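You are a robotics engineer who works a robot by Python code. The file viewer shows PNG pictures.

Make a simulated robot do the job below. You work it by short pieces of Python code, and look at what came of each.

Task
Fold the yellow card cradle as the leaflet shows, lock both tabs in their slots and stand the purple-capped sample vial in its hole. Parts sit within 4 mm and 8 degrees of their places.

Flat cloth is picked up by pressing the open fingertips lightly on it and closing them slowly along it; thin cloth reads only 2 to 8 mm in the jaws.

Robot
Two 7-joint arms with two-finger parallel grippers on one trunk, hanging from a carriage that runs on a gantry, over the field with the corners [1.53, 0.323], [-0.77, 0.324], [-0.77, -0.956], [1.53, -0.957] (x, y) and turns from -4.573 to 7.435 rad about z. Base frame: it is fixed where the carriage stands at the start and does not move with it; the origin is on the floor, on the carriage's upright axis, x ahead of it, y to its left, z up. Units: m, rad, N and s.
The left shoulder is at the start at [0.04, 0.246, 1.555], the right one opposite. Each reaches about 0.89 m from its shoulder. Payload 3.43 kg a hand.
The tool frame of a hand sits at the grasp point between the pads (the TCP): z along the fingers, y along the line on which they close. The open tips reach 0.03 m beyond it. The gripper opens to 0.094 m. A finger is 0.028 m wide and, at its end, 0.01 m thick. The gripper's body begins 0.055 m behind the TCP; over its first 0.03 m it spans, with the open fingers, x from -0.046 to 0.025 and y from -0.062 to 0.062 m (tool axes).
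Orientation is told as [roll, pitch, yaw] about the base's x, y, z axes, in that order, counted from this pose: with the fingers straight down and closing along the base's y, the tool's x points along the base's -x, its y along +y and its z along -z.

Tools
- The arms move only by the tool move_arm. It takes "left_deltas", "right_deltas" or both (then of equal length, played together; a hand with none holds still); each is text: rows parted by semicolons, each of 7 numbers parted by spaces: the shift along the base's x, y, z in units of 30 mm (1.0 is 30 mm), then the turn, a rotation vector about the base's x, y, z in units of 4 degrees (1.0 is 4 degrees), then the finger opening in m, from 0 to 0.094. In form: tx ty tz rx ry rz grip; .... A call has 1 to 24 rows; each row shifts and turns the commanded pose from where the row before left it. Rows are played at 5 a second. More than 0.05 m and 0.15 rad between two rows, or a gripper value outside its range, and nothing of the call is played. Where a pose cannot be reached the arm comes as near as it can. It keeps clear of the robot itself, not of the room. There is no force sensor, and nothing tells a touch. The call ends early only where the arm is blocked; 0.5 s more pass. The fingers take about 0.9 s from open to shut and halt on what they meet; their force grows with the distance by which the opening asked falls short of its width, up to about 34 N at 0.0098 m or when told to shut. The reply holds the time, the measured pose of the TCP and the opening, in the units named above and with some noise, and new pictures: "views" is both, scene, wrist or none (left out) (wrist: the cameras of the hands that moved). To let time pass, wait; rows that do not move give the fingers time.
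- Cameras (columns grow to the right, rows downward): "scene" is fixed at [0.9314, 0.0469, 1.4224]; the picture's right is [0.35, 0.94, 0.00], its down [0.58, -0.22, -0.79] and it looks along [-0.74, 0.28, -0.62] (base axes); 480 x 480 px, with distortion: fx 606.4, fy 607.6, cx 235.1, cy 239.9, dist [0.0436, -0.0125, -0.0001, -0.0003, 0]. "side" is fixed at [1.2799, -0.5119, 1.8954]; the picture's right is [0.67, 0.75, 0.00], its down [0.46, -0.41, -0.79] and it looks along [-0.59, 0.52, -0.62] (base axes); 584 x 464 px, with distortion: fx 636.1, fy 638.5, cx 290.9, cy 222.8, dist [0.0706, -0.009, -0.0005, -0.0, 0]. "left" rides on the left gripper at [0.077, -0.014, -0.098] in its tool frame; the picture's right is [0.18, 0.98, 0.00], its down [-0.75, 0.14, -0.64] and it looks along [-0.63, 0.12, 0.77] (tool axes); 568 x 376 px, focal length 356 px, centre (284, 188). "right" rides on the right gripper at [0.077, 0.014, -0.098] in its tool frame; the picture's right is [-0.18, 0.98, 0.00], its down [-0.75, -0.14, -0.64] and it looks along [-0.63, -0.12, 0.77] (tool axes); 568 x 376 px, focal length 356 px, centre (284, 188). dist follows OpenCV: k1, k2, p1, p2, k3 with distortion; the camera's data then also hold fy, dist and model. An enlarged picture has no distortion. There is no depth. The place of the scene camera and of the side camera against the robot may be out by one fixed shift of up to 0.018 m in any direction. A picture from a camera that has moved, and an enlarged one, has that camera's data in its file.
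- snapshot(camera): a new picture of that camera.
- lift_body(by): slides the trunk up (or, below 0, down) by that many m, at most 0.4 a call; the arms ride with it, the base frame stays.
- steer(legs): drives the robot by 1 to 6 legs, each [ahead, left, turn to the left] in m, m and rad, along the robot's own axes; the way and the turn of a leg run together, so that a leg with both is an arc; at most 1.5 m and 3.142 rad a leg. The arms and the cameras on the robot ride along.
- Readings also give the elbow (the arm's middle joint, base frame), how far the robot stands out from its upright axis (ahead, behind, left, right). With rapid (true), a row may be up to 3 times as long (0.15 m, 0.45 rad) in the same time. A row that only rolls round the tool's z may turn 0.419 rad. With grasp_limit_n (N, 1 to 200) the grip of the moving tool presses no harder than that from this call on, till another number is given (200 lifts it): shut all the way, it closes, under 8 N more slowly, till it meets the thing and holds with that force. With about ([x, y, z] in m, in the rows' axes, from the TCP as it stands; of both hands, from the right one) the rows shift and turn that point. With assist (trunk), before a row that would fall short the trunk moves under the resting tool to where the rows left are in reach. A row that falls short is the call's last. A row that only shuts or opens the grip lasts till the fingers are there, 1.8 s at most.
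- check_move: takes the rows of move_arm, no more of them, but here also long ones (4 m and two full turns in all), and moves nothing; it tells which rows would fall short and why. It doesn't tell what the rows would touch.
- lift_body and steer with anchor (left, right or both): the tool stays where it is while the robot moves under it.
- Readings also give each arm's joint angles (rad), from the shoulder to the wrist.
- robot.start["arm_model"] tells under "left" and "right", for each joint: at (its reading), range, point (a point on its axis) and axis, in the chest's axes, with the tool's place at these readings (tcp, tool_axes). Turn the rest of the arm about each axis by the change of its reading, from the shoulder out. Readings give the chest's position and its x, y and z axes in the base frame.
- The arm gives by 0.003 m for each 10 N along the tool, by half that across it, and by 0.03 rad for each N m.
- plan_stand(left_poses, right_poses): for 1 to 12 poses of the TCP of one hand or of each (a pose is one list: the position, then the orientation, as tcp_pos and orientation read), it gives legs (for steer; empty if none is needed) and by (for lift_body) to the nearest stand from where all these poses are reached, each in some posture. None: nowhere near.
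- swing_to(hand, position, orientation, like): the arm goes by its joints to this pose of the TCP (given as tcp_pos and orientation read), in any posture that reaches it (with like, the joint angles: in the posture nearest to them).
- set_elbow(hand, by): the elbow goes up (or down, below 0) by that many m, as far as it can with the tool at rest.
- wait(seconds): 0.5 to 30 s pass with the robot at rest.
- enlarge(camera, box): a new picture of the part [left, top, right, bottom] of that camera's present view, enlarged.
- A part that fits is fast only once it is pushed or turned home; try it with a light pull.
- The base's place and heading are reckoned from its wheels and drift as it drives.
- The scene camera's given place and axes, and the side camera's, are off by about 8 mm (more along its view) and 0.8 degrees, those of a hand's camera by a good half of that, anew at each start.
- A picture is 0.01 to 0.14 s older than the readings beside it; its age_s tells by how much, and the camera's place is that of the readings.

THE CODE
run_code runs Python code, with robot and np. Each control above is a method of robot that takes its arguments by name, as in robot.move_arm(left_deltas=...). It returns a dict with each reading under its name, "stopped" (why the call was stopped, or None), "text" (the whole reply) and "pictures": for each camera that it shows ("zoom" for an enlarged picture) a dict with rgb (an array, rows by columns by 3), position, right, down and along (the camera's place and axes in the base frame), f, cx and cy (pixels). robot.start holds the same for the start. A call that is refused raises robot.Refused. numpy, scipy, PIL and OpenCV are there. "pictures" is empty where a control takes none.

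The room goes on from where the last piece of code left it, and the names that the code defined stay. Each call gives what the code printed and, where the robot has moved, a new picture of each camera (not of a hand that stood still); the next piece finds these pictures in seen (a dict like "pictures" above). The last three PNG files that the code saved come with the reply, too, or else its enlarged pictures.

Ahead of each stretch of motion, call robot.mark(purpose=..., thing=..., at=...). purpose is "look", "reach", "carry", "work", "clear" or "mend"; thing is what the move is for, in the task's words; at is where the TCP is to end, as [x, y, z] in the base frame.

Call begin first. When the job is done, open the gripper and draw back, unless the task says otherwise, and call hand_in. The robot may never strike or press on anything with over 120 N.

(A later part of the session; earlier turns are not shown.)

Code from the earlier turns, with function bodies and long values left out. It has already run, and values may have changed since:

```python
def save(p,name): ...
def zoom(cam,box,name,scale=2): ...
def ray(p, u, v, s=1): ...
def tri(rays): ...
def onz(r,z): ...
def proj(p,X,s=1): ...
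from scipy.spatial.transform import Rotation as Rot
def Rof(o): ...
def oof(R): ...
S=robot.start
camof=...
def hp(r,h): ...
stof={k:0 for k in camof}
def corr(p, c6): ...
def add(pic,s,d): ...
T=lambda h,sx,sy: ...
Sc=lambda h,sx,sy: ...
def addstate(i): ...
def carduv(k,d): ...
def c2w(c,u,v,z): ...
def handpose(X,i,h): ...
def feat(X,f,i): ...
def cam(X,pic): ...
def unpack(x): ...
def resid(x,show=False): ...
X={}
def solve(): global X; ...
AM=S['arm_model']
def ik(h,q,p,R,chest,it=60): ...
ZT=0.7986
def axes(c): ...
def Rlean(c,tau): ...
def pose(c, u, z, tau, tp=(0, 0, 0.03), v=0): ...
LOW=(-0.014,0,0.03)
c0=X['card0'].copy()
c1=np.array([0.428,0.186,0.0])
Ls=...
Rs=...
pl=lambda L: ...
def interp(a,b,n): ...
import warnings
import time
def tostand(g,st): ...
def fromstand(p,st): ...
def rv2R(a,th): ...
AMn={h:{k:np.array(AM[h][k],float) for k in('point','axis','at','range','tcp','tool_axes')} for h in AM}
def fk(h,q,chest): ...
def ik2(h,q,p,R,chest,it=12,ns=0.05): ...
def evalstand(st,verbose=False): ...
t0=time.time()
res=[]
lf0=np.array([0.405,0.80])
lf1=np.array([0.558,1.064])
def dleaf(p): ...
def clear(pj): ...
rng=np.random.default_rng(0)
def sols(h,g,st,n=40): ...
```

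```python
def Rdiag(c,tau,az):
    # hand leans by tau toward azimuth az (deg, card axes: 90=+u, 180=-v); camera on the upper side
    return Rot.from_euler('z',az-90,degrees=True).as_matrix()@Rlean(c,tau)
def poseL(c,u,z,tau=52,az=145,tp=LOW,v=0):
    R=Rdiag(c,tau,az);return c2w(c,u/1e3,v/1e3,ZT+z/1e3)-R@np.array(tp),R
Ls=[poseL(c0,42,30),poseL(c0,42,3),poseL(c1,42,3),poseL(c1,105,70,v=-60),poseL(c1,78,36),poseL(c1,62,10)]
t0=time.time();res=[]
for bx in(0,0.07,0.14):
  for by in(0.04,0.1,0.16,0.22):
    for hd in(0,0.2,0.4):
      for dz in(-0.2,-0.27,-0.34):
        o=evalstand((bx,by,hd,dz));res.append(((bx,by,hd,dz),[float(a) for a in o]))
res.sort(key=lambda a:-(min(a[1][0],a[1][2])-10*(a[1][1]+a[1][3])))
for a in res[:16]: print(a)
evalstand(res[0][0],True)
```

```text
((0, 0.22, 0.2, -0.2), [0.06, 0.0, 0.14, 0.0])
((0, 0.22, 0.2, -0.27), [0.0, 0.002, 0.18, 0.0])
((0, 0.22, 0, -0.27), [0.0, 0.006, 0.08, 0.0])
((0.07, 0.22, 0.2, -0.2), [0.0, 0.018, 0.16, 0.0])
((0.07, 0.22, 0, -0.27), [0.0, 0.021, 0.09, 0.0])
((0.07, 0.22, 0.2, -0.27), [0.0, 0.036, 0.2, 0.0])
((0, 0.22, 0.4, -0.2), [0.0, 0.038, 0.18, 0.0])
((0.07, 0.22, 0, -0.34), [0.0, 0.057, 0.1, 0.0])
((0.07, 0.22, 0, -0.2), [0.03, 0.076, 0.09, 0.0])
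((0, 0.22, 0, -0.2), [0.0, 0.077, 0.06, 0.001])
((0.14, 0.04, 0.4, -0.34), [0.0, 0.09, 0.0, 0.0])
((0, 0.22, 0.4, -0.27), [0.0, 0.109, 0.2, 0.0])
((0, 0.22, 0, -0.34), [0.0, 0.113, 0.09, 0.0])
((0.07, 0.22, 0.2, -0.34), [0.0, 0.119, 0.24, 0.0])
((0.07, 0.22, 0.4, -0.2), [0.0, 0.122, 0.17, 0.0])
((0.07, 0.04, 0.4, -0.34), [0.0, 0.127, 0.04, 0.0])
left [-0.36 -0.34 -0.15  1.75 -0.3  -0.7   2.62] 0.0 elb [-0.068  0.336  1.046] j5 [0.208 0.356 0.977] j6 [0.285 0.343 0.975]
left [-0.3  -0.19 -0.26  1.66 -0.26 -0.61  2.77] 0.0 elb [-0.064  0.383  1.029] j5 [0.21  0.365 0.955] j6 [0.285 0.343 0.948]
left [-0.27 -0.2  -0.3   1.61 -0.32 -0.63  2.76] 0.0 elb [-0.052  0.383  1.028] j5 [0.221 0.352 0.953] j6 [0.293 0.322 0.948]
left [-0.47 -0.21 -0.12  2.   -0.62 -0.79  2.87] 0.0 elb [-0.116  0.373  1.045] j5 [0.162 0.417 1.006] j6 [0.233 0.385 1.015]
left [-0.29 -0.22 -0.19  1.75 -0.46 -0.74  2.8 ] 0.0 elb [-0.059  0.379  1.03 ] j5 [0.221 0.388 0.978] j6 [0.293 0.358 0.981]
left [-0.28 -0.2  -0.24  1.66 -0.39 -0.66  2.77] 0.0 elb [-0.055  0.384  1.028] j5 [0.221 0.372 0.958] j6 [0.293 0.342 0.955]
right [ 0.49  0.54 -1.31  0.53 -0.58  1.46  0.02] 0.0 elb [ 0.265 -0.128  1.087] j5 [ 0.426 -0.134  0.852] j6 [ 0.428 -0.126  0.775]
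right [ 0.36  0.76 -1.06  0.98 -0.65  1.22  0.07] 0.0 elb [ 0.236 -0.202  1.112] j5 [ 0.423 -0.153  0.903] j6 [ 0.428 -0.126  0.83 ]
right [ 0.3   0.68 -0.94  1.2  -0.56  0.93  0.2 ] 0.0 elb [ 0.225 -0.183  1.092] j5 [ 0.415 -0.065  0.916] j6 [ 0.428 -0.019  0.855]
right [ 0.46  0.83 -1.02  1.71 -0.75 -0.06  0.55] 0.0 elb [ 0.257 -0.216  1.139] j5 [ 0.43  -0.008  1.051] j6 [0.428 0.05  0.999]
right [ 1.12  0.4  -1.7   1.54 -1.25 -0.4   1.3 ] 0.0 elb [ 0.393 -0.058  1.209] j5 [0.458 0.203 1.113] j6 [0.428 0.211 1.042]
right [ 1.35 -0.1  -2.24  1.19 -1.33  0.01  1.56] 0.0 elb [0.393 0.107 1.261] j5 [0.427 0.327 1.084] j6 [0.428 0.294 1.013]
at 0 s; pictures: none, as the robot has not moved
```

```python
def besttrack(h,L,st,seeds,verbose=False):
    chest=np.array([0,0,1.554+st[3]]);rg=AMn[h]['range'];best=(-9,None)
    G=[tostand(g,st) for g in L]
    for q in seeds:
        q,e=ik2(h,q,G[0][0],G[0][1],chest,30)
        if e>2e-3: continue
        cur=G[0];m=9;tr=[];cl=9
        for g in G:
            ang=np.linalg.norm(Rot.from_matrix(g[1]@cur[1].T).as_rotvec())
            for pp,RR in interp(cur,g,1+int(ang/0.3)): q,e=ik2(h,q,pp,RR,chest,9)
            cur=g;pj=fromstand(fk(h,q,chest)[2],st)
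            mg=np.minimum(q-rg[:,0],rg[:,1]-q).min();cl=min(cl,clear(pj))
            m=min(m,mg-20*e);tr.append((q,pj))
        sc=min(m,(cl-0.08)*8)
        if sc>best[0]: best=(sc,tr,m,cl)
    if verbose and best[1]:
        for q,pj in best[1]: print(h,np.round(q,2),'elb',np.round(pj[3],3),'j5',np.round(pj[4],3),'j6',np.round(pj[5],3))
    return best
seedL=[[0.3,0.2,-0.3,1.3,0,-0.8,2.0],[0.5,0.3,-0.8,1.3,0.3,-0.5,-2.0],[0.3,0.0,0.3,1.5,0,-1.0,1.0]]
seedR=[[0.4,0.5,-1.0,0.9,-0.5,1.2,0.0]]
Ls2=[Ls[i] for i in(0,2,4,5)]
t0=time.time();res=[]
for hd,xs,ys in[(0.0,(-0.05,0.05),(0.16,0.22)),(0.25,(-0.05,0.03,0.11),(0.1,0.16,0.22)),(0.5,(0,0.08,0.16),(0.0,0.07,0.14)),(0.8,(0.08,0.16,0.24),(-0.08,0.0,0.08)),(1.1,(0.2,0.3),(-0.15,-0.05))]:
  for bx in xs:
    for by in ys:
      for dz in(-0.2,-0.3):
        st=(bx,by,hd,dz);a=besttrack('left',Ls2,st,seedL);b=besttrack('right',Rs,st,seedR)
        res.append((st,round(float(a[0]),2),round(float(b[0]),2)))
res.sort(key=lambda a:-min(a[1],a[2]))
for a in res[:24]: print(a)
print(time.time()-t0)
st=res[0][0];besttrack('left',Ls,st,seedL,True);besttrack('right',Rs,st,seedR,True);
```

```text
((0.11, 0.22, 0.25, -0.3), 0.11, 0.11)
((0.16, 0.0, 0.8, -0.3), 0.18, 0.11)
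((0.03, 0.22, 0.25, -0.3), 0.12, 0.1)
((0.08, 0.0, 0.8, -0.3), 0.19, 0.08)
((-0.05, 0.22, 0.25, -0.2), 0.15, 0.07)
((0.03, 0.22, 0.25, -0.2), 0.19, 0.07)
((-0.05, 0.22, 0.0, -0.3), 0.06, 0.06)
((0.05, 0.22, 0.0, -0.3), 0.06, 0.11)
((-0.05, 0.22, 0.25, -0.3), 0.06, 0.11)
((0.08, -0.08, 0.8, -0.3), 0.37, 0.06)
((0.05, 0.22, 0.0, -0.2), 0.14, 0.04)
((0, 0.14, 0.5, -0.2), 0.15, 0.04)
((0.08, 0.0, 0.5, -0.3), 0.08, 0.04)
((0.08, -0.08, 0.8, -0.2), 0.41, 0.04)
((0.3, -0.15, 1.1, -0.2), 0.38, 0.04)
((0.03, 0.16, 0.25, -0.2), 0.13, 0.03)
((0.11, 0.16, 0.25, -0.2), 0.1, 0.03)
((0.11, 0.22, 0.25, -0.2), 0.19, 0.03)
((0.2, -0.15, 1.1, -0.2), 0.41, 0.03)
((-0.05, 0.16, 0.25, -0.2), 0.15, 0.02)
((0, 0.0, 0.5, -0.3), 0.12, 0.02)
((0.16, -0.08, 0.8, -0.2), 0.41, 0.02)
((0.24, -0.08, 0.8, -0.2), 0.41, 0.02)
((0.11, 0.1, 0.25, -0.2), 0.01, 0.01)
6.553622484207153
left [-0.62 -0.05 -0.48  2.23 -0.13 -0.85  2.76] elb [-0.073  0.394  0.964] j5 [0.209 0.36  0.964] j6 [0.285 0.343 0.975]
left [-0.62 -0.05 -0.45  2.16 -0.16 -0.78  2.78] elb [-0.073  0.396  0.963] j5 [0.209 0.362 0.942] j6 [0.285 0.343 0.948]
left [-0.59 -0.07 -0.48  2.12 -0.23 -0.81  2.76] elb [-0.061  0.392  0.958] j5 [0.22  0.348 0.94 ] j6 [0.293 0.322 0.948]
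left [-0.77 -0.02 -0.26  2.46 -0.63 -0.89  3.  ] elb [-0.116  0.403  0.99 ] j5 [0.167 0.424 0.998] j6 [0.233 0.385 1.015]
left [-0.62 -0.16 -0.31  2.24 -0.5  -0.92  2.86] elb [-0.061  0.366  0.966] j5 [0.223 0.387 0.963] j6 [0.293 0.358 0.981]
left [-0.62 -0.12 -0.38  2.16 -0.37 -0.84  2.79] elb [-0.064  0.375  0.964] j5 [0.22  0.369 0.944] j6 [0.293 0.342 0.955]
right [-0.21  0.99 -0.68  1.55 -0.45  1.01  0.16] elb [ 0.26  -0.277  1.05 ] j5 [ 0.417 -0.168  0.84 ] j6 [ 0.428 -0.126  0.775]
right [-0.37  1.09 -0.52  1.76 -0.36  0.95  0.29] elb [ 0.248 -0.301  1.085] j5 [ 0.41  -0.172  0.89 ] j6 [ 0.428 -0.126  0.83 ]
right [-0.24  0.94 -0.59  1.9  -0.39  0.66  0.33] elb [ 0.25  -0.269  1.039] j5 [ 0.413 -0.081  0.9  ] j6 [ 0.428 -0.019  0.855]
right [ 0.09  1.02 -0.68  2.29 -0.81 -0.31  0.77] elb [ 0.318 -0.269  1.063] j5 [ 0.444 -0.014  1.04 ] j6 [0.428 0.05  0.999]
right [ 1.37  0.43 -1.85  2.12 -1.36 -0.34  1.93] elb [ 0.541 -0.042  1.183] j5 [0.452 0.22  1.115] j6 [0.428 0.211 1.042]
right [ 1.65 -0.08 -2.23  1.85 -1.28  0.14  2.11] elb [0.523 0.124 1.262] j5 [0.419 0.322 1.085] j6 [0.428 0.294 1.013]
at 0 s; pictures: none, as the robot has not moved
```

```python
def ik2(h,q,p,R,chest,it=12,ns=0.05):
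    q=np.array(q,float);rg=AMn[h]['range']
    for k in range(it):
        pp,RR,pj,ax=fk(h,q,chest);D=R@RR.T
        e=np.r_[p-pp,0.3*Rot.from_matrix(D).as_rotvec()]
        J=np.r_[np.cross(ax,pp-pj).T,0.3*ax.T]
        U,s,Vt=np.linalg.svd(J);n=Vt[-1]
        dq=Vt[:6].T@((s/(s*s+2e-5))*(U.T@e))
        if k<it-3 and ns:
            a=np.exp(-(q-rg[:,0])/0.15);b=np.exp(-(rg[:,1]-q)/0.15)
            g=(a-b)@n/((a+b)@(n*n)/0.15+1e-6)
            dq+=n*np.clip(g,-0.08,0.08)
        dq*=min(1,0.2/(np.abs(dq).max()+1e-9));q=np.clip(q+dq,rg[:,0],rg[:,1])
    return q,np.linalg.norm(e)
Rs=[pose(c1,-92,-10,-90,LOW),pose(c1,15,56,-90),pose(c1,20,45,-45),pose(c1,25,23,0),pose(c1,18,17,20)]
seedR=[[0.4,0.5,-1.0,0.9,-0.5,1.2,0.0],[0.0,0.1,0,1.2,-0.5,0.3,0.0]]
t0=time.time();res=[]
for hd,xs,ys in[(0.2,(0.0,0.1),(0.16,0.22)),(0.5,(0,0.08,0.16),(0.0,0.07,0.14)),(0.8,(0.0,0.08,0.16,0.24),(-0.1,-0.03,0.04,0.1)),(1.1,(0.1,0.2,0.3),(-0.2,-0.12,-0.04)),(1.4,(0.2,0.3,0.4),(-0.24,-0.16,-0.08))]:
  for bx in xs:
    for by in ys:
      for dz in(-0.18,-0.26,-0.34):
        st=(bx,by,hd,dz);a=besttrack('left',Ls2,st,seedL);b=besttrack('right',Rs,st,seedR)
        res.append((st,round(float(a[0]),2),round(float(b[0]),2)))
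res.sort(key=lambda a:-min(a[1],a[2]))
for a in res[:24]: print(a)
print(time.time()-t0)
for k in(0,2):
    st=res[k][0];print(st);besttrack('left',Ls,st,seedL,True);besttrack('right',Rs,st,seedR,True)
```

```text
((0.0, 0.04, 0.8, -0.18), 0.37, 0.29)
((0.1, -0.12, 1.1, -0.18), 0.41, 0.29)
((0.08, -0.03, 0.8, -0.18), 0.41, 0.26)
((0.0, -0.03, 0.8, -0.18), 0.41, 0.25)
((0.0, -0.03, 0.8, -0.26), 0.4, 0.25)
((0.1, 0.22, 0.2, -0.18), 0.23, 0.24)
((0.0, 0.04, 0.8, -0.26), 0.25, 0.23)
((0.08, -0.1, 0.8, -0.34), 0.41, 0.23)
((0.0, 0.1, 0.8, -0.18), 0.22, 0.3)
((0.08, -0.03, 0.8, -0.34), 0.25, 0.22)
((0.1, -0.2, 1.1, -0.34), 0.41, 0.22)
((0.0, -0.03, 0.8, -0.34), 0.32, 0.21)
((0.1, -0.2, 1.1, -0.26), 0.41, 0.21)
((0.0, 0.22, 0.2, -0.18), 0.2, 0.24)
((0.1, -0.12, 1.1, -0.34), 0.41, 0.2)
((0.08, 0.14, 0.5, -0.18), 0.19, 0.27)
((0.0, -0.1, 0.8, -0.34), 0.41, 0.19)
((0.08, -0.1, 0.8, -0.26), 0.41, 0.19)
((0.08, -0.03, 0.8, -0.26), 0.35, 0.19)
((0.0, 0.16, 0.2, -0.18), 0.18, 0.19)
((0.3, -0.24, 1.4, -0.18), 0.34, 0.18)
((0.1, 0.16, 0.2, -0.18), 0.17, 0.18)
((0.1, 0.22, 0.2, -0.26), 0.17, 0.27)
((0, 0.07, 0.5, -0.18), 0.17, 0.23)
25.448211908340454
(0.0, 0.04, 0.8, -0.18)
left [ 0.88  0.24 -1.7   1.28 -0.22 -0.09 -2.21] elb [-0.006  0.458  1.155] j5 [0.231 0.379 1.02 ] j6 [0.285 0.343 0.975]
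left [ 0.84  0.2  -1.73  1.17 -0.18 -0.03 -2.24] elb [-0.001  0.444  1.146] j5 [0.231 0.375 0.995] j6 [0.285 0.343 0.948]
left [ 0.85  0.15 -1.75  1.16 -0.22  0.01 -2.27] elb [0.013 0.435 1.147] j5 [0.242 0.357 0.997] j6 [0.293 0.322 0.948]
left [ 0.95  0.46 -1.72  1.54 -0.3  -0.04 -2.23] elb [-0.058  0.509  1.187] j5 [0.183 0.423 1.062] j6 [0.233 0.385 1.015]
left [ 0.93  0.23 -1.73  1.25 -0.28  0.03 -2.24] elb [0.004 0.464 1.168] j5 [0.242 0.392 1.03 ] j6 [0.293 0.358 0.981]
left [ 0.88  0.18 -1.75  1.17 -0.24  0.04 -2.26] elb [0.01  0.445 1.154] j5 [0.242 0.375 1.005] j6 [0.293 0.342 0.955]
right [-0.2   0.65 -0.71  1.02  0.24  1.11  0.54] elb [ 0.316 -0.257  1.092] j5 [ 0.392 -0.161  0.835] j6 [ 0.428 -0.126  0.775]
right [-0.09  0.77 -0.87  1.41  0.34  0.72  0.63] elb [ 0.358 -0.258  1.113] j5 [ 0.398 -0.078  0.896] j6 [ 0.428 -0.019  0.855]
right [ 0.19  1.04 -1.01  1.88 -0.19 -0.28  0.81] elb [ 0.441 -0.259  1.185] j5 [ 0.444 -0.013  1.042] j6 [0.428 0.05  0.999]
right [ 1.19  0.6  -1.86  1.6  -1.07 -0.33  1.76] elb [ 0.514 -0.025  1.255] j5 [0.453 0.216 1.116] j6 [0.428 0.211 1.042]
right [ 1.36  0.22 -2.22  1.28 -1.18  0.1   1.91] elb [0.467 0.095 1.284] j5 [0.421 0.303 1.096] j6 [0.428 0.279 1.022]
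(0.08, -0.03, 0.8, -0.18)
left [ 0.89  0.51 -1.73  1.47 -0.19 -0.02 -2.25] elb [-0.002  0.437  1.174] j5 [0.231 0.374 1.023] j6 [0.285 0.343 0.975]
left [ 0.86  0.47 -1.76  1.38 -0.15  0.03 -2.27] elb [0.007 0.427 1.164] j5 [0.231 0.371 0.997] j6 [0.285 0.343 0.948]
left [ 0.88  0.42 -1.8   1.38 -0.18  0.06 -2.3 ] elb [0.021 0.423 1.164] j5 [0.242 0.354 0.999] j6 [0.293 0.322 0.948]
left [ 0.97  0.72 -1.74  1.66 -0.28  0.08 -2.3 ] elb [-0.056  0.47   1.213] j5 [0.182 0.415 1.066] j6 [0.233 0.385 1.015]
left [ 0.95  0.5  -1.77  1.44 -0.25  0.09 -2.28] elb [0.009 0.443 1.187] j5 [0.242 0.387 1.033] j6 [0.293 0.358 0.981]
left [ 0.91  0.45 -1.79  1.38 -0.2   0.1  -2.3 ] elb [0.018 0.43  1.172] j5 [0.242 0.371 1.007] j6 [0.293 0.342 0.955]
right [-0.18  0.57 -0.87  1.15  0.35  0.91  0.49] elb [ 0.377 -0.312  1.077] j5 [ 0.399 -0.174  0.829] j6 [ 0.428 -0.126  0.775]
right [-0.04  0.63 -0.99  1.46  0.36  0.56  0.5 ] elb [ 0.416 -0.294  1.084] j5 [ 0.408 -0.085  0.891] j6 [ 0.428 -0.019  0.855]
right [ 0.25  0.82 -1.12  1.9  -0.15 -0.52  0.76] elb [ 0.502 -0.277  1.134] j5 [ 0.455 -0.017  1.027] j6 [0.428 0.05  0.999]
right [ 1.15  0.34 -1.81  1.49 -1.15 -0.36  1.92] elb [ 0.553 -0.019  1.233] j5 [0.454 0.221 1.115] j6 [0.428 0.211 1.042]
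right [ 1.33 -0.05 -2.23  1.11 -1.2   0.2   2.01] elb [0.481 0.087 1.274] j5 [0.414 0.299 1.097] j6 [0.428 0.279 1.022]
at 0 s; pictures: none, as the robot has not moved
```

```python
def Rside(c,tau=52,az=145):
    R=Rdiag(c,tau,az)
    for s in(1,-1):
        Q=R@Rot.from_euler('z',s*90,degrees=True).as_matrix()
        if Q[1,0]>0: return Q
_R=Rside(c0);sy=-np.sign(_R[2,1]);LEDGE=(0,sy*0.010,0.03)
def poseL(c,u,z,tau=52,az=145,tp=None,v=0):
    R=Rside(c,tau,az);return c2w(c,u/1e3,v/1e3,ZT+z/1e3)-R@np.array(LEDGE if tp is None else tp),R
Ls=[poseL(c0,42,40),poseL(c0,42,3),poseL(c1,42,3),poseL(c1,105,60,v=-60),poseL(c1,78,36),poseL(c1,70,8)]
st=(0.0,0.0,0.8,-0.2)
print(besttrack('left',Ls,st,[[0.5,0.2,-0.8,1.3,0,-0.5,-0.7]],True)[0],besttrack('right',Rs,st,seedR,True)[0])
robot.mark(purpose='reach',thing='yellow card cradle',at=[float(a) for a in Ls[1][0]])
r=robot.steer(legs=[[0,0,0.8]],anchor='both');print(r['text'])
```

```text
left [ 0.83  0.32 -1.5   1.32 -0.39 -0.08 -0.74] elb [-0.031  0.429  1.132] j5 [0.229 0.379 1.026] j6 [0.283 0.345 0.982]
left [ 0.78  0.26 -1.49  1.19 -0.36 -0.02 -0.82] elb [-0.025  0.411  1.117] j5 [0.228 0.375 0.992] j6 [0.283 0.345 0.945]
left [ 0.79  0.22 -1.52  1.17 -0.4   0.02 -0.86] elb [-0.012  0.403  1.118] j5 [0.241 0.358 0.994] j6 [0.291 0.324 0.945]
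left [ 0.87  0.51 -1.51  1.5  -0.46  0.01 -0.78] elb [-0.081  0.467  1.154] j5 [0.181 0.422 1.051] j6 [0.231 0.387 1.002]
left [ 0.88  0.29 -1.53  1.24 -0.44  0.05 -0.79] elb [-0.018  0.431  1.142] j5 [0.24  0.392 1.028] j6 [0.291 0.36  0.978]
left [ 0.83  0.24 -1.53  1.15 -0.42  0.07 -0.84] elb [-0.012  0.415  1.128] j5 [0.241 0.383 1.001] j6 [0.291 0.352 0.95 ]
right [-0.16  0.68 -0.78  1.14  0.3   0.98  0.59] elb [ 0.328 -0.295  1.076] j5 [ 0.392 -0.17   0.828] j6 [ 0.428 -0.126  0.775]
right [-0.03  0.76 -0.9   1.46  0.32  0.62  0.62] elb [ 0.367 -0.284  1.09 ] j5 [ 0.402 -0.083  0.891] j6 [ 0.428 -0.019  0.855]
right [ 0.24  0.96 -0.96  1.88 -0.3  -0.36  0.85] elb [ 0.441 -0.276  1.149] j5 [ 0.448 -0.014  1.038] j6 [0.428 0.05  0.999]
right [ 1.26  0.51 -1.88  1.53 -1.1  -0.25  1.81] elb [ 0.508 -0.029  1.25 ] j5 [0.447 0.216 1.117] j6 [0.428 0.211 1.042]
right [ 1.4   0.12 -2.24  1.17 -1.2   0.21  1.89] elb [0.447 0.083 1.276] j5 [0.413 0.301 1.096] j6 [0.428 0.279 1.022]
0.26773274630776567 0.2706417139019144
t: 0.8
left_tcp_pos: [0.2518, 0.388, 1.1172]
left_orientation: [-0.001, 0.0, 0.0]
left_grip_width: 0.094
left_joint angles: [-0.38, -0.091, 0.424, 2.255, 0.248, -1.881, -0.672]
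left_elbow: [-0.062, 0.2272, 1.2312]
right_tcp_pos: [0.5331, 0.0331, 1.0626]
right_orientation: [0.0, 0.001, -0.001]
right_grip_width: 0.0937
right_joint angles: [0.497, -0.251, -0.429, 1.019, -0.122, -1.573, 0.623]
right_elbow: [0.2205, -0.1465, 1.2833]
trunk travel left (down, up): [-0.708, 0.073]
robot x, y, heading: [-0.0026, -0.0019, 0.009]
stands out: [0.587, 0.134, 0.448, 0.316]
chest position: [-0.0004, 0.0, 1.5538]
chest axes: [[1.0, 0.0081, 0.0], [-0.0081, 1.0, 0.0], [0.0, 0.0, 1.0]]
cut short: leg 1
at 1 s; pictures: scene, side
```

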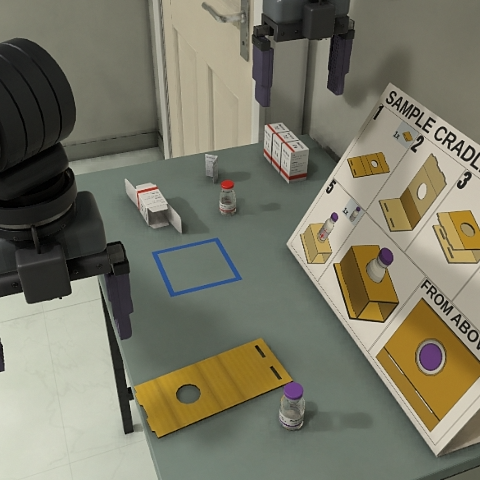

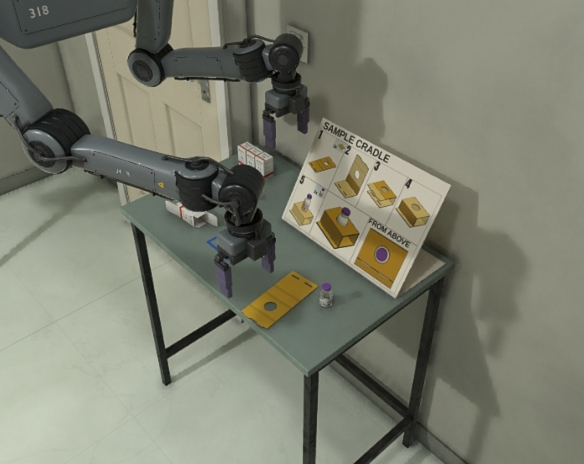

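```python
print({k:v for k,v in r.items() if k not in('pictures','text')})
```

```text
{'stopped': None, 't': 0.8, 'left_tcp_pos': [0.2518, 0.388, 1.1172], 'left_orientation': [-0.001, 0.0, 0.0], 'left_grip_width': 0.094, 'left_joint angles': [-0.38, -0.091, 0.424, 2.255, 0.248, -1.881, -0.672], 'left_elbow': [-0.062, 0.2272, 1.2312], 'right_tcp_pos': [0.5331, 0.0331, 1.0626], 'right_orientation': [0.0, 0.001, -0.001], 'right_grip_width': 0.0937, 'right_joint angles': [0.497, -0.251, -0.429, 1.019, -0.122, -1.573, 0.623], 'right_elbow': [0.2205, -0.1465, 1.2833], 'trunk travel left (down, up)': [-0.708, 0.073], 'robot x, y, heading': [-0.0026, -0.0019, 0.009], 'stands out': [0.587, 0.134, 0.448, 0.316], 'chest position': [-0.0004, 0.0, 1.5538], 'chest axes': [[1.0, 0.0081, 0.0], [-0.0081, 1.0, 0.0], [0.0, 0.0, 1.0]], 'cut short': 'leg 1'}
at 1 s; pictures: none, as the robot has not moved
```

```python
CMD={h:(np.array(r[h+'_tcp_pos']),Rof(r[h+'_orientation'])) for h in('left','right')}
GR={'left':0.094,'right':0.094}
def mkrows(h,seq,grips=None,start=None):
    cur=CMD[h] if start is None else start;out=[]
    for i,(p,R) in enumerate(seq):
        g=GR[h] if grips is None else (grips[i] if hasattr(grips,'__len__') else grips)
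        d=(p-cur[0])/0.03;w=np.degrees(Rot.from_matrix(R@cur[1].T).as_rotvec())/4
        out.append('%.5f %.5f %.5f %.5f %.5f %.5f %.4f'%(*d,*w,g));cur=(p,R)
    return '; '.join(out)
def rotz(g,a,dz=0):
    Q=Rot.from_euler('z',a).as_matrix();return Q@g[0]+[0,0,dz],Q@g[1]
for h in CMD:
    seq=[rotz(CMD[h],-0.05*k) for k in range(1,17)]
    print(h,robot.check_move(**{h+'_deltas':mkrows(h,seq)})['text'])
Lpre=poseL(c0,42,45);Rpre=pose(c1,-112,-14,-90,LOW)
for a in(0,-0.4,-0.8):
  for h,g in(('left',Lpre),('right',Rpre)):
    seq=interp(CMD[h],rotz(g,a,0.2),22)
    print(a,h,robot.check_move(**{h+'_deltas':mkrows(h,seq)})['text'])
```

```text
left left hand would fall short: row 1, 2, 3, 4, 5, 6, 7, 8, 9, 10, 11, 12, 13, 14, 15, 16 (row 1: the arm would meet the robot's body; short by 0.023 m and 0.052 rad; another posture of the arm reaches the last pose; with assist the robot looks for a place from which the rows are in reach)
right every row is in reach
0 left left hand would fall short: row 7, 8, 9, 10, 11, 12, 13, 14, 15, 16, 17, 18, 19, 20, 21, 22 (row 7: the arm would meet the robot's body; short by 0.005 m and 0.052 rad; another posture of the arm reaches the last pose; with assist the robot looks for a place from which the rows are in reach)
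0 right every row is in reach
-0.4 left left hand would fall short: row 7, 8, 9, 10, 11, 12, 13, 14, 15, 16, 17, 18, 19, 20, 21, 22 (row 7: the arm would meet the robot's body; short by 0.013 m and 0.087 rad; another posture of the arm reaches the last pose; with assist the robot looks for a place from which the rows are in reach)
-0.4 right every row is in reach
-0.8 left left hand would fall short: row 6, 7, 8, 9, 10, 11, 12, 13, 14, 15, 16, 17, 18, 19, 20, 21, 22 (row 6: the arm would meet the robot's body; short by 0.011 m and 0.052 rad; the last pose is in reach with the trunk moved by -0.3 m; with assist the robot looks for a place from which the rows are in reach)
-0.8 right every row is in reach
at 1 s; pictures: scene, side
```

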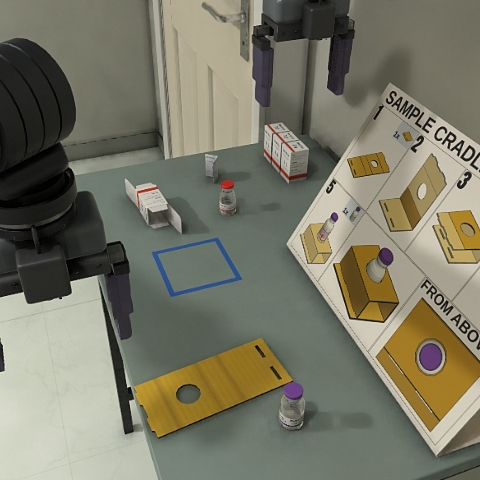

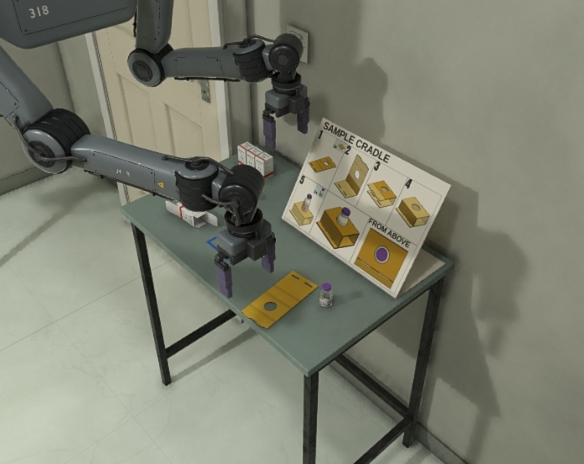

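```python
Lpre=poseL(c0,42,45);Rpre=pose(c1,-110,-14,-90,LOW)
Lhi=(Lpre[0]+[0,0,0.2],Lpre[1]);Rhi=(Rpre[0]+[0,0,0.2],Rpre[1])
chest=np.array([0,0,1.554]);q0=np.array(r['left_joint angles'])
cands=[]
for s in([0.3,0.5,-0.6,1.6,0.3,-0.6,-0.3],[0.6,0.6,-1.2,1.6,0.0,-0.4,-0.5],[0.1,0.3,-0.3,1.6,0.5,-0.8,0.0]):
    q,e=ik2('left',s,Lhi[0],Lhi[1],chest,40,ns=0);pj=fk('left',q,chest)[2]
    print(np.round(q,2),round(e,4),pj[3],pj[4],pj[5]);cands.append(q)
qL=cands[0]
for t in np.linspace(0,1,9):
    p,R,pj,_=fk('left',q0+(qL-q0)*t,chest)
    pp=[p+R@np.array(a) for a in[(0,.057,.03),(0,-.057,.03),(.09,-.014,-.1)]]
    print(round(t,2),p,'elb',pj[3],'leaf',round(min(dleaf(a) for a in pp+list(pj[3:6])),3),'ymax',round(max(a[1] for a in pp+list(pj[3:6])),3))
```

```text
[-0.09  1.11 -0.77  1.93  0.05 -0.27 -0.71] 0.0 [0.0467 0.5393 1.3813] [0.2306 0.3906 1.2228] [0.2827 0.3446 1.1869]
[ 0.29  1.2  -1.27  1.92  0.22 -0.28 -0.59] 0.0 [0.0917 0.5515 1.4129] [0.2327 0.3921 1.2237] [0.2827 0.3446 1.1869]
[-0.21  1.04 -0.6   1.93 -0.03 -0.27 -0.77] 0.0 [0.0271 0.5293 1.3657] [0.2298 0.3901 1.2221] [0.2827 0.3446 1.1869]
0.0 [0.2557 0.3862 1.1168] elb [-0.0591  0.2282  1.229 ] leaf 0.111 ymax 0.443
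0.12 [0.3285 0.3943 1.1286] elb [-0.0455  0.2745  1.2259] leaf 0.114 ymax 0.454
0.25 [0.3931 0.3848 1.1435] elb [-0.0305  0.32    1.2294] leaf 0.14 ymax 0.44
0.38 [0.4438 0.3607 1.1553] elb [-0.015   0.3641  1.2396] leaf 0.182 ymax 0.406
0.5 [0.4764 0.3283 1.1585] elb [0.0003 0.4061 1.2563] leaf 0.222 ymax 0.406
0.62 [0.489  0.2955 1.15  ] elb [0.0148 0.4453 1.2792] leaf 0.222 ymax 0.445
0.75 [0.4815 0.2709 1.1298] elb [0.0278 0.481  1.308 ] leaf 0.216 ymax 0.481
0.88 [0.4557 0.262  1.1011] elb [0.0386 0.5125 1.3423] leaf 0.199 ymax 0.513
1.0 [0.4144 0.2734 1.0699] elb [0.0467 0.5393 1.3813] leaf 0.17 ymax 0.539
at 1 s; pictures: none, as the robot has not moved
```

```python
qL,e=ik2('left',[-0.45,0.8,-0.2,1.92,-0.2,-0.27,-0.9],Lhi[0],Lhi[1],chest,40,ns=0);print(qL,fk('left',qL,chest)[2][3])
LAST=r
def move(L=None,R=None,gl=None,gr=None,**kw):
    global LAST
    a={}
    if L is not None: a['left_deltas']=mkrows('left',L,gl)
    if R is not None: a['right_deltas']=mkrows('right',R,gr)
    r=robot.move_arm(**a,**kw);LAST=r
    for h,s,g in(('left',L,gl),('right',R,gr)):
        if s is not None:
            CMD[h]=s[-1]
            if g is not None: GR[h]=g[-1] if hasattr(g,'__len__') else g
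    report(r);return r
def report(r):
    print('t',r['t'],'stopped',r['stopped'],{k:v for k,v in r.items() if k not in S and k!='pictures'})
    for h in('left','right'):
        p,R,g=hp(r,h)
        print(h,p,'err mm',np.round((p-CMD[h][0])*1e3,1),'rot',np.round(Rot.from_matrix(R@CMD[h][1].T).as_rotvec(),3),'grip',g,'q',r[h+'_joint angles'],'elb',r[h+'_elbow'])
def ease(a,b,n):
    dv=Rot.from_matrix(b[1]@a[1].T).as_rotvec();out=[]
    w=np.minimum(np.minimum(np.arange(n)+1,n-np.arange(n)),2).astype(float);s=np.cumsum(w)/w.sum()
    return [(a[0]+(b[0]-a[0])*t,Rot.from_rotvec(dv*t).as_matrix()@a[1]) for t in s]
robot.mark(purpose='reach',thing='yellow card cradle (tab end)',at=[float(a) for a in Rpre[0]])
r=move(R=ease(CMD['right'],Rhi,17),gr=0.045)
robot.mark(purpose='reach',thing='yellow card cradle (base panel)',at=[float(a) for a in poseL(c0,42,3)[0]])
r=robot.swing_to(hand='left',position=[float(a) for a in Lhi[0]],orientation=[float(a) for a in oof(Lhi[1])],like=[float(a) for a in qL]);CMD['left']=Lhi;report(r);LAST=r
for h in CMD:
    seq=[rotz(CMD[h],-0.05*k) for k in range(1,17)]
    print(h,robot.check_move(**{h+'_deltas':mkrows(h,seq)})['text'])
```

```text
[-0.3787  0.8122 -0.2529  1.9234 -0.2675 -0.2861 -0.9345] [-0.0201  0.4867  1.3209]
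t 5.0 stopped None {"right joints allow a turn about the tool's z of": [2.618, -3.665]}
left [0.2517 0.3882 1.1173] err mm [-0.1  0.2  0.1] rot [0. 0. 0.] grip 0.094 q [-0.38, -0.091, 0.424, 2.257, 0.248, -1.883, -0.672] elb [-0.0593, 0.2276, 1.2295]
right [0.4282 0.046  0.9722] err mm [0.2 0.  1.6] rot [-0.017  0.018 -0.018] grip 0.045 q [0.599, -0.044, -1.515, 0.187, -0.173, 1.309, 0.447] elb [0.2319, -0.1985, 1.2766]
t 7.7 stopped None {}
left [0.4139 0.2716 1.0699] err mm [-0.5 -1.8 -0. ] rot [-0.001 -0.003  0.001] grip 0.094 q [-0.365, 0.815, -0.271, 1.918, -0.264, -0.283, -0.935] elb [-0.0218, 0.4879, 1.3193]
right [0.4283 0.0459 0.9718] err mm [ 0.3 -0.1  1.2] rot [-0.016  0.019 -0.018] grip 0.045 q [0.592, -0.047, -1.531, 0.18, -0.108, 1.314, 0.504] elb [0.232, -0.1963, 1.2788]
left every row is in reach
right every row is in reach
at 8 s; pictures: scene, right, left, side
```

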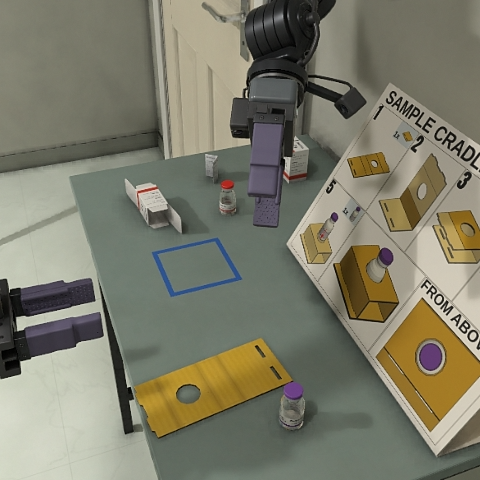

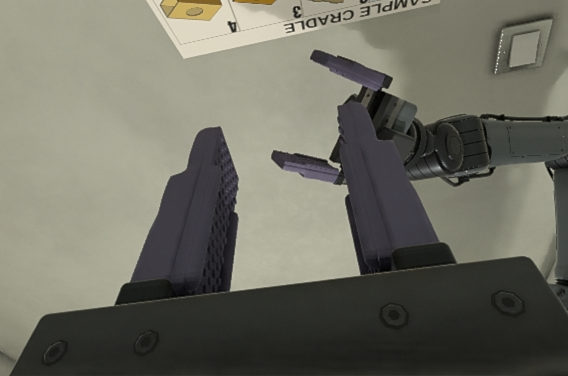

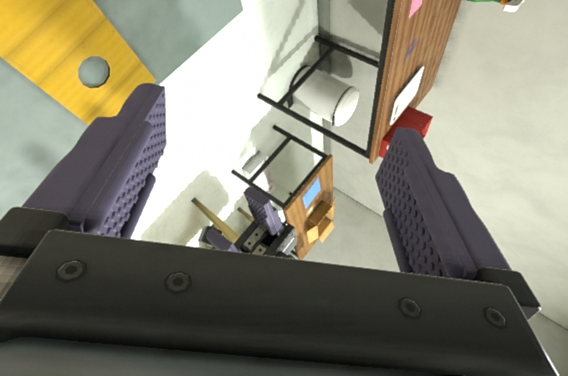

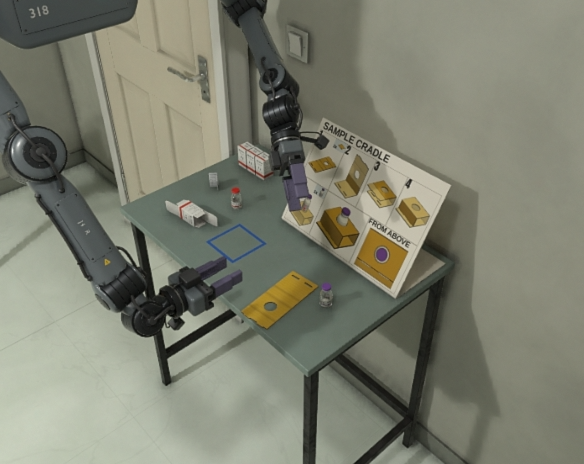

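```python
r=robot.steer(legs=[[0,0,0.79]],anchor='both');report(r);print(r['robot x, y, heading'],r['chest position']);LAST=r
```

```text
t 12.5 stopped None {'cut short': 'leg 1'}
left [0.4132 0.2745 1.07  ] err mm [-1.2  1.1  0.1] rot [ 0.003 -0.003  0.002] grip 0.094 q [0.258, 0.449, -0.667, 1.569, -0.63, -0.351, -1.105] elb [-0.0577, 0.3961, 1.2581]
right [0.4277 0.0465 0.9722] err mm [-0.3  0.5  1.6] rot [-0.022  0.017 -0.017] grip 0.045 q [0.494, 0.234, -0.686, 0.019, -1.41, 1.129, -0.859] elb [0.3426, -0.1593, 1.2714]
[0.0015, 0.0023, 0.516] [-0.0008, -0.0001, 1.553]
at 12 s; pictures: scene, right, side
```

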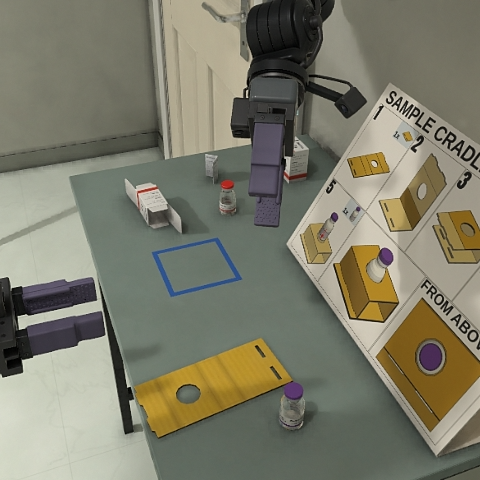

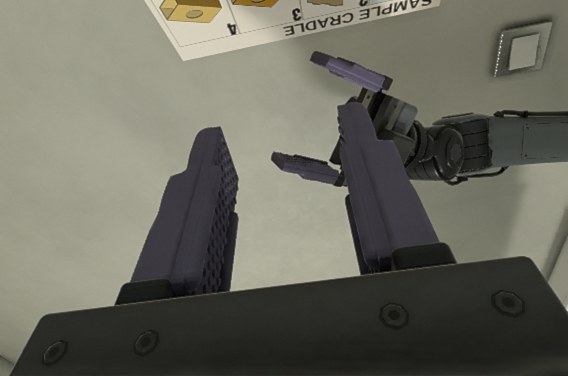

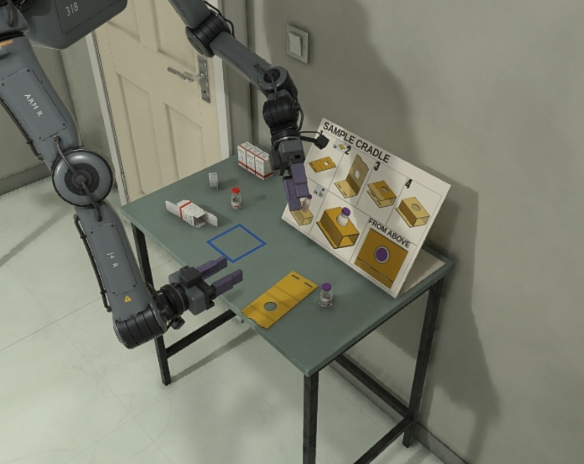

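```python
def chain(start,keys,ns):
    out=[];cur=start
    for g,n in zip(keys,ns): out+=interp(cur,g,n);cur=g
    return out
up=lambda g,dz:(g[0]+[0,0,dz],g[1])
RK=[pose(c1,-96,-10,-90,LOW),pose(c1,-92,45,-90,LOW),pose(c1,15,56,-90),pose(c1,20,45,-45),pose(c1,25,23,0),pose(c1,18,17,20)]
LK=[poseL(c0,42,3),poseL(c1,42,3),poseL(c1,105,60,v=-60),poseL(c1,78,36),poseL(c1,70,8)]
for a in(0,-0.28):
  for dz in(0.18,0.24,0.3,0.36):
    for h,K,ns in(('right',RK,[2,2,3,6,6,4]),('left',LK,[3,2,3,3,2])):
        seq=chain(CMD[h],[rotz(g,a,dz) for g in K],ns)
        print(a,dz,h,robot.check_move(**{h+'_deltas':mkrows(h,seq)})['text'])
for dz in(-0.18,-0.24,-0.3):
    st=(0,0,0.516,dz);print(st,besttrack('right',Rs,st,seedR,True)[0])
```

```text
0 0.18 right right hand would fall short: row 22, 23 (row 22: the arm would meet the other arm; short by 0.002 m and 0.07 rad; the last pose is in reach with the trunk moved by -0.05 m; with assist the robot looks for a place from which the rows are in reach)
0 0.18 left every row is in reach
0 0.24 right every row is in reach
0 0.24 left every row is in reach
0 0.3 right every row is in reach
0 0.3 left every row is in reach
0 0.36 right every row is in reach
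0 0.36 left every row is in reach
-0.28 0.18 right every row is in reach
-0.28 0.18 left every row is in reach
-0.28 0.24 right every row is in reach
-0.28 0.24 left every row is in reach
-0.28 0.3 right every row is in reach
-0.28 0.3 left every row is in reach
-0.28 0.36 right every row is in reach
-0.28 0.36 left every row is in reach
right [ 0.2   0.51 -1.04  0.87  0.02  1.05  0.44] elb [ 0.293 -0.279  1.074] j5 [ 0.399 -0.165  0.836] j6 [ 0.428 -0.126  0.775]
right [ 0.31  0.55 -1.18  1.2   0.15  0.69  0.6 ] elb [ 0.322 -0.274  1.088] j5 [ 0.4   -0.079  0.896] j6 [ 0.428 -0.019  0.855]
right [ 0.66  0.68 -1.36  1.63 -0.38 -0.27  0.86] elb [ 0.405 -0.272  1.155] j5 [ 0.444 -0.012  1.043] j6 [0.428 0.05  0.999]
right [ 1.29  0.08 -2.01  1.17 -1.04 -0.09  1.65] elb [ 0.435 -0.033  1.265] j5 [0.435 0.212 1.119] j6 [0.428 0.211 1.042]
right [ 1.18 -0.4  -2.51  0.43 -1.25  0.49  1.54] elb [0.32  0.07  1.236] j5 [0.405 0.295 1.084] j6 [0.441 0.269 1.02 ]
(0, 0, 0.516, -0.18) -0.3878916507059883
right [ 0.16  0.7  -1.07  1.23  0.12  0.86  0.55] elb [ 0.304 -0.336  1.042] j5 [ 0.397 -0.177  0.825] j6 [ 0.428 -0.126  0.775]
right [ 0.31  0.67 -1.15  1.47  0.14  0.54  0.62] elb [ 0.336 -0.31   1.049] j5 [ 0.404 -0.086  0.887] j6 [ 0.428 -0.019  0.855]
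right [ 0.76  0.75 -1.37  1.79 -0.46 -0.33  1.  ] elb [ 0.425 -0.283  1.124] j5 [ 0.449 -0.012  1.042] j6 [0.428 0.05  0.999]
right [ 1.46  0.1  -2.07  1.35 -1.05 -0.    1.79] elb [ 0.452 -0.035  1.261] j5 [0.428 0.211 1.12 ] j6 [0.428 0.211 1.042]
right [ 1.41 -0.29 -2.31  0.82 -1.3   0.37  1.66] elb [0.368 0.062 1.242] j5 [0.4   0.302 1.092] j6 [0.428 0.279 1.022]
(0, 0, 0.516, -0.24) 0.11442193950862102
right [ 0.14  0.84 -1.06  1.5   0.16  0.72  0.61] elb [ 0.315 -0.374  1.013] j5 [ 0.398 -0.185  0.817] j6 [ 0.428 -0.126  0.775]
right [ 0.34  0.78 -1.15  1.68  0.14  0.41  0.68] elb [ 0.35  -0.335  1.013] j5 [ 0.408 -0.091  0.879] j6 [ 0.428 -0.019  0.855]
right [ 0.85  0.8  -1.34  1.93 -0.58 -0.37  1.14] elb [ 0.439 -0.29   1.09 ] j5 [ 0.453 -0.009  1.042] j6 [0.428 0.05  0.999]
right [ 1.63  0.12 -2.1   1.49 -1.05  0.09  1.9 ] elb [ 0.458 -0.038  1.257] j5 [0.421 0.209 1.119] j6 [0.428 0.211 1.042]
right [ 1.6  -0.24 -2.31  1.06 -1.27  0.46  1.78] elb [0.387 0.055 1.242] j5 [0.394 0.296 1.09 ] j6 [0.428 0.279 1.022]
(0, 0, 0.516, -0.3) 0.1599695320234688
at 12 s; pictures: scene, side
```

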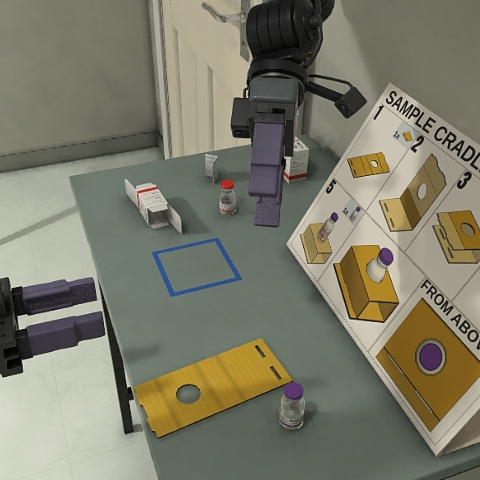

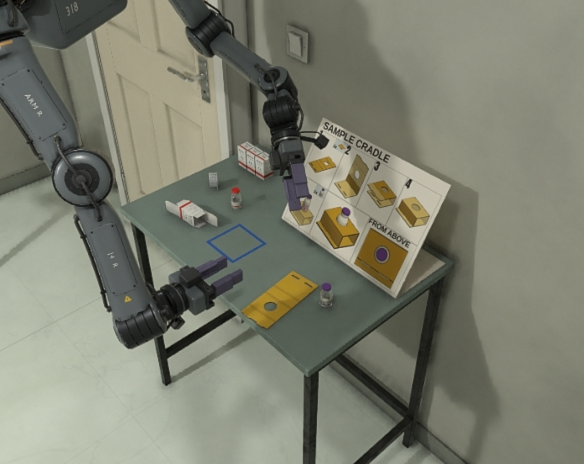

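```python
def sync(r,hs=('left','right')):
    for h in hs: CMD[h]=hp(r,h)[:2]
r=robot.lift_body(by=-0.13,anchor='both');report(r);LAST=r
print(r['chest position'])
if abs(r['left_tcp_pos'][2]-1.07)<0.01 and abs(r['right_tcp_pos'][2]-0.972)<0.01:
    r=robot.lift_body(by=-0.15);sync(r);report(r);LAST=r;print(r['chest position'])
```

```text
t 14.4 stopped None {'right hand out of reach, approached as far as the arm can': 'row 1'}
left [0.4132 0.2747 1.07  ] err mm [-1.2  1.3  0.1] rot [ 0.003 -0.003  0.002] grip 0.094 q [0.258, 0.45, -0.665, 1.576, -0.634, -0.354, -1.1] elb [-0.0596, 0.3967, 1.257]
right [0.427  0.0465 0.9703] err mm [-1.   0.5 -0.3] rot [-0.022  0.017 -0.016] grip 0.045 q [0.469, 0.251, -0.572, 0.052, -1.435, 1.023, -0.881] elb [0.3411, -0.168, 1.2684]
[-0.0001, -0.0003, 1.5521]
t 16.8 stopped None {}
left [0.4117 0.2744 0.9204] err mm [0. 0. 0.] rot [0. 0. 0.] grip 0.094 q [0.258, 0.452, -0.663, 1.585, -0.637, -0.36, -1.093] elb [-0.0578, 0.3988, 1.1041]
right [0.4274 0.0481 0.8221] err mm [0. 0. 0.] rot [0. 0. 0.] grip 0.045 q [0.475, 0.25, -0.534, 0.035, -1.466, 0.986, -0.915] elb [0.3436, -0.1672, 1.119]
[-0.0005, 0.0006, 1.4]
at 17 s; pictures: scene, right, left, side
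```

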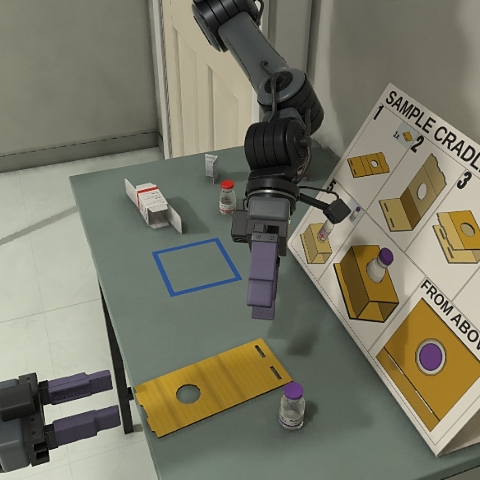

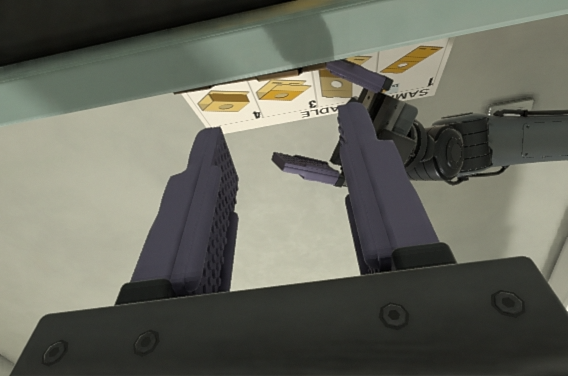

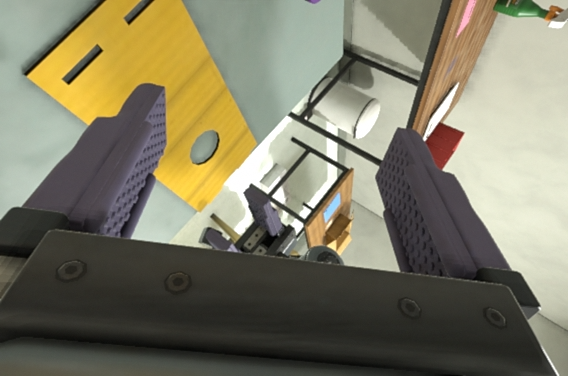

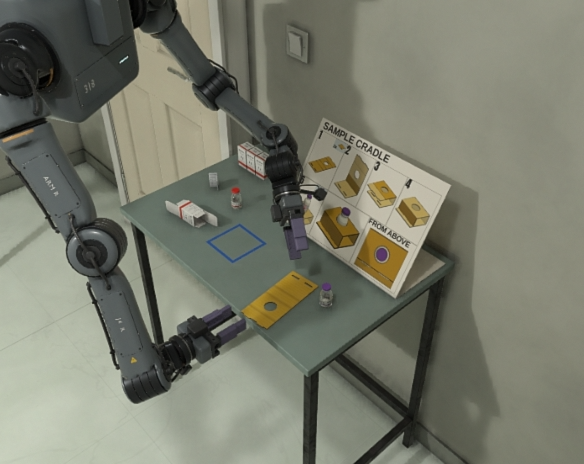

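```python
st=(0,0,0.516,-0.154);chest=np.array([0,0,1.40])
q0=np.array(r['right_joint angles'])
for goal in(up(Rpre,0.13),(Rpre[0]+[0,-0.03,0.13],Rpre[1])):
  g=tostand(goal,st)
  qR,e=ik2('right',[0.14,0.84,-1.06,1.5,0.16,0.72,0.61],g[0],g[1],chest,40,ns=0);print(qR,e)
  for t in np.linspace(0,1,9):
    p,R,pj,_=fk('right',q0+(qR-q0)*t,chest)
    pp=fromstand(np.array([p+R@np.array(a) for a in[(0,0,0),(0.014,.033,.03),(0.014,-.033,.03),(.1,.014,-.1)]]),st)
    print(round(t,2),np.round(pp,3).tolist())
```

```text
[ 0.1234  0.8284 -1.0627  1.4214  0.1712  0.7909  0.6078] 4.3380658753920197e-16
0.0 [[0.428, 0.049, 0.822], [0.395, 0.079, 0.808], [0.461, 0.078, 0.807], [0.411, -0.053, 0.725]]
0.12 [[0.45, 0.035, 0.8], [0.417, 0.062, 0.781], [0.483, 0.064, 0.784], [0.443, -0.076, 0.711]]
0.25 [[0.47, 0.025, 0.787], [0.438, 0.05, 0.765], [0.503, 0.054, 0.771], [0.471, -0.091, 0.705]]
0.38 [[0.486, 0.02, 0.783], [0.454, 0.044, 0.759], [0.519, 0.049, 0.768], [0.49, -0.099, 0.706]]
0.5 [[0.493, 0.021, 0.79], [0.462, 0.045, 0.764], [0.527, 0.049, 0.775], [0.5, -0.099, 0.714]]
0.62 [[0.491, 0.027, 0.805], [0.46, 0.051, 0.78], [0.525, 0.055, 0.791], [0.497, -0.092, 0.727]]
0.75 [[0.478, 0.035, 0.829], [0.447, 0.061, 0.805], [0.513, 0.063, 0.815], [0.481, -0.081, 0.746]]
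0.88 [[0.456, 0.042, 0.861], [0.425, 0.07, 0.841], [0.49, 0.071, 0.847], [0.453, -0.067, 0.77]]
1.0 [[0.428, 0.046, 0.901], [0.395, 0.076, 0.887], [0.461, 0.076, 0.887], [0.414, -0.054, 0.801]]
[ 0.0808  0.8771 -1.0453  1.4293  0.197   0.8379  0.6233] 2.127872112956918e-16
0.0 [[0.428, 0.049, 0.822], [0.395, 0.079, 0.808], [0.461, 0.078, 0.807], [0.411, -0.053, 0.725]]
0.12 [[0.451, 0.03, 0.799], [0.418, 0.058, 0.78], [0.484, 0.059, 0.783], [0.443, -0.08, 0.71]]
0.25 [[0.472, 0.015, 0.785], [0.44, 0.041, 0.763], [0.506, 0.043, 0.769], [0.471, -0.101, 0.703]]
0.38 [[0.488, 0.006, 0.782], [0.457, 0.03, 0.757], [0.522, 0.034, 0.766], [0.491, -0.114, 0.705]]
0.5 [[0.496, 0.002, 0.788], [0.465, 0.027, 0.763], [0.53, 0.03, 0.773], [0.5, -0.118, 0.713]]
0.62 [[0.493, 0.004, 0.804], [0.463, 0.029, 0.779], [0.528, 0.032, 0.79], [0.497, -0.115, 0.726]]
0.75 [[0.48, 0.009, 0.828], [0.449, 0.035, 0.805], [0.515, 0.037, 0.814], [0.481, -0.106, 0.745]]
0.88 [[0.457, 0.014, 0.86], [0.426, 0.042, 0.841], [0.491, 0.043, 0.847], [0.453, -0.095, 0.769]]
1.0 [[0.428, 0.016, 0.901], [0.395, 0.046, 0.887], [0.461, 0.046, 0.887], [0.414, -0.084, 0.801]]
at 17 s; pictures: none, as the robot has not moved
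```

```python
goal=up(Rpre,0.13);g=tostand(goal,st)
qR,e=ik2('right',[0.14,0.84,-1.06,1.5,0.16,0.72,0.61],g[0],g[1],chest,40,ns=0)
robot.mark(purpose='mend',thing='right arm posture for the card',at=[float(a) for a in goal[0]])
r=robot.swing_to(hand='right',position=[float(a) for a in goal[0]],orientation=[float(a) for a in oof(goal[1])],like=[float(a) for a in qR]);CMD['right']=goal;report(r)
if r['right_joint angles'][3]>1.0 and np.linalg.norm(np.array(r['right_tcp_pos'])-goal[0])<0.01:
    robot.mark(purpose='reach',thing='yellow card cradle (tab end)',at=[float(a) for a in Rpre[0]])
    r=robot.lift_body(by=-0.13,anchor='left');CMD['right']=Rpre;report(r);print(r['chest position'])
LAST=r
```

```text
t 19.8 stopped None {}
left [0.4119 0.2742 0.9201] err mm [ 0.2 -0.2 -0.3] rot [-0.002 -0.001 -0.002] grip 0.094 q [0.258, 0.452, -0.661, 1.588, -0.639, -0.361, -1.091] elb [-0.057, 0.4013, 1.1026]
right [0.4279 0.0456 0.9015] err mm [-0.1 -0.4  0.9] rot [ 0.002  0.002 -0.001] grip 0.045 q [0.124, 0.829, -1.056, 1.429, 0.159, 0.787, 0.602] elb [0.3061, -0.3736, 1.1531]
t 22.2 stopped None {}
left [0.4115 0.2744 0.9202] err mm [-0.2  0.  -0.2] rot [ 0.    -0.001 -0.   ] grip 0.094 q [0.363, 0.508, -0.567, 1.881, -0.918, -0.517, -0.735] elb [-0.0442, 0.4292, 0.9962]
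right [0.4274 0.0456 0.7707] err mm [-0.6 -0.4  0.1] rot [ 0.002 -0.001 -0.002] grip 0.045 q [0.126, 0.82, -1.058, 1.414, 0.159, 0.796, 0.599] elb [0.3091, -0.3738, 1.0221]
[0.0004, -0.0, 1.2717]
at 22 s; pictures: scene, right, side
```

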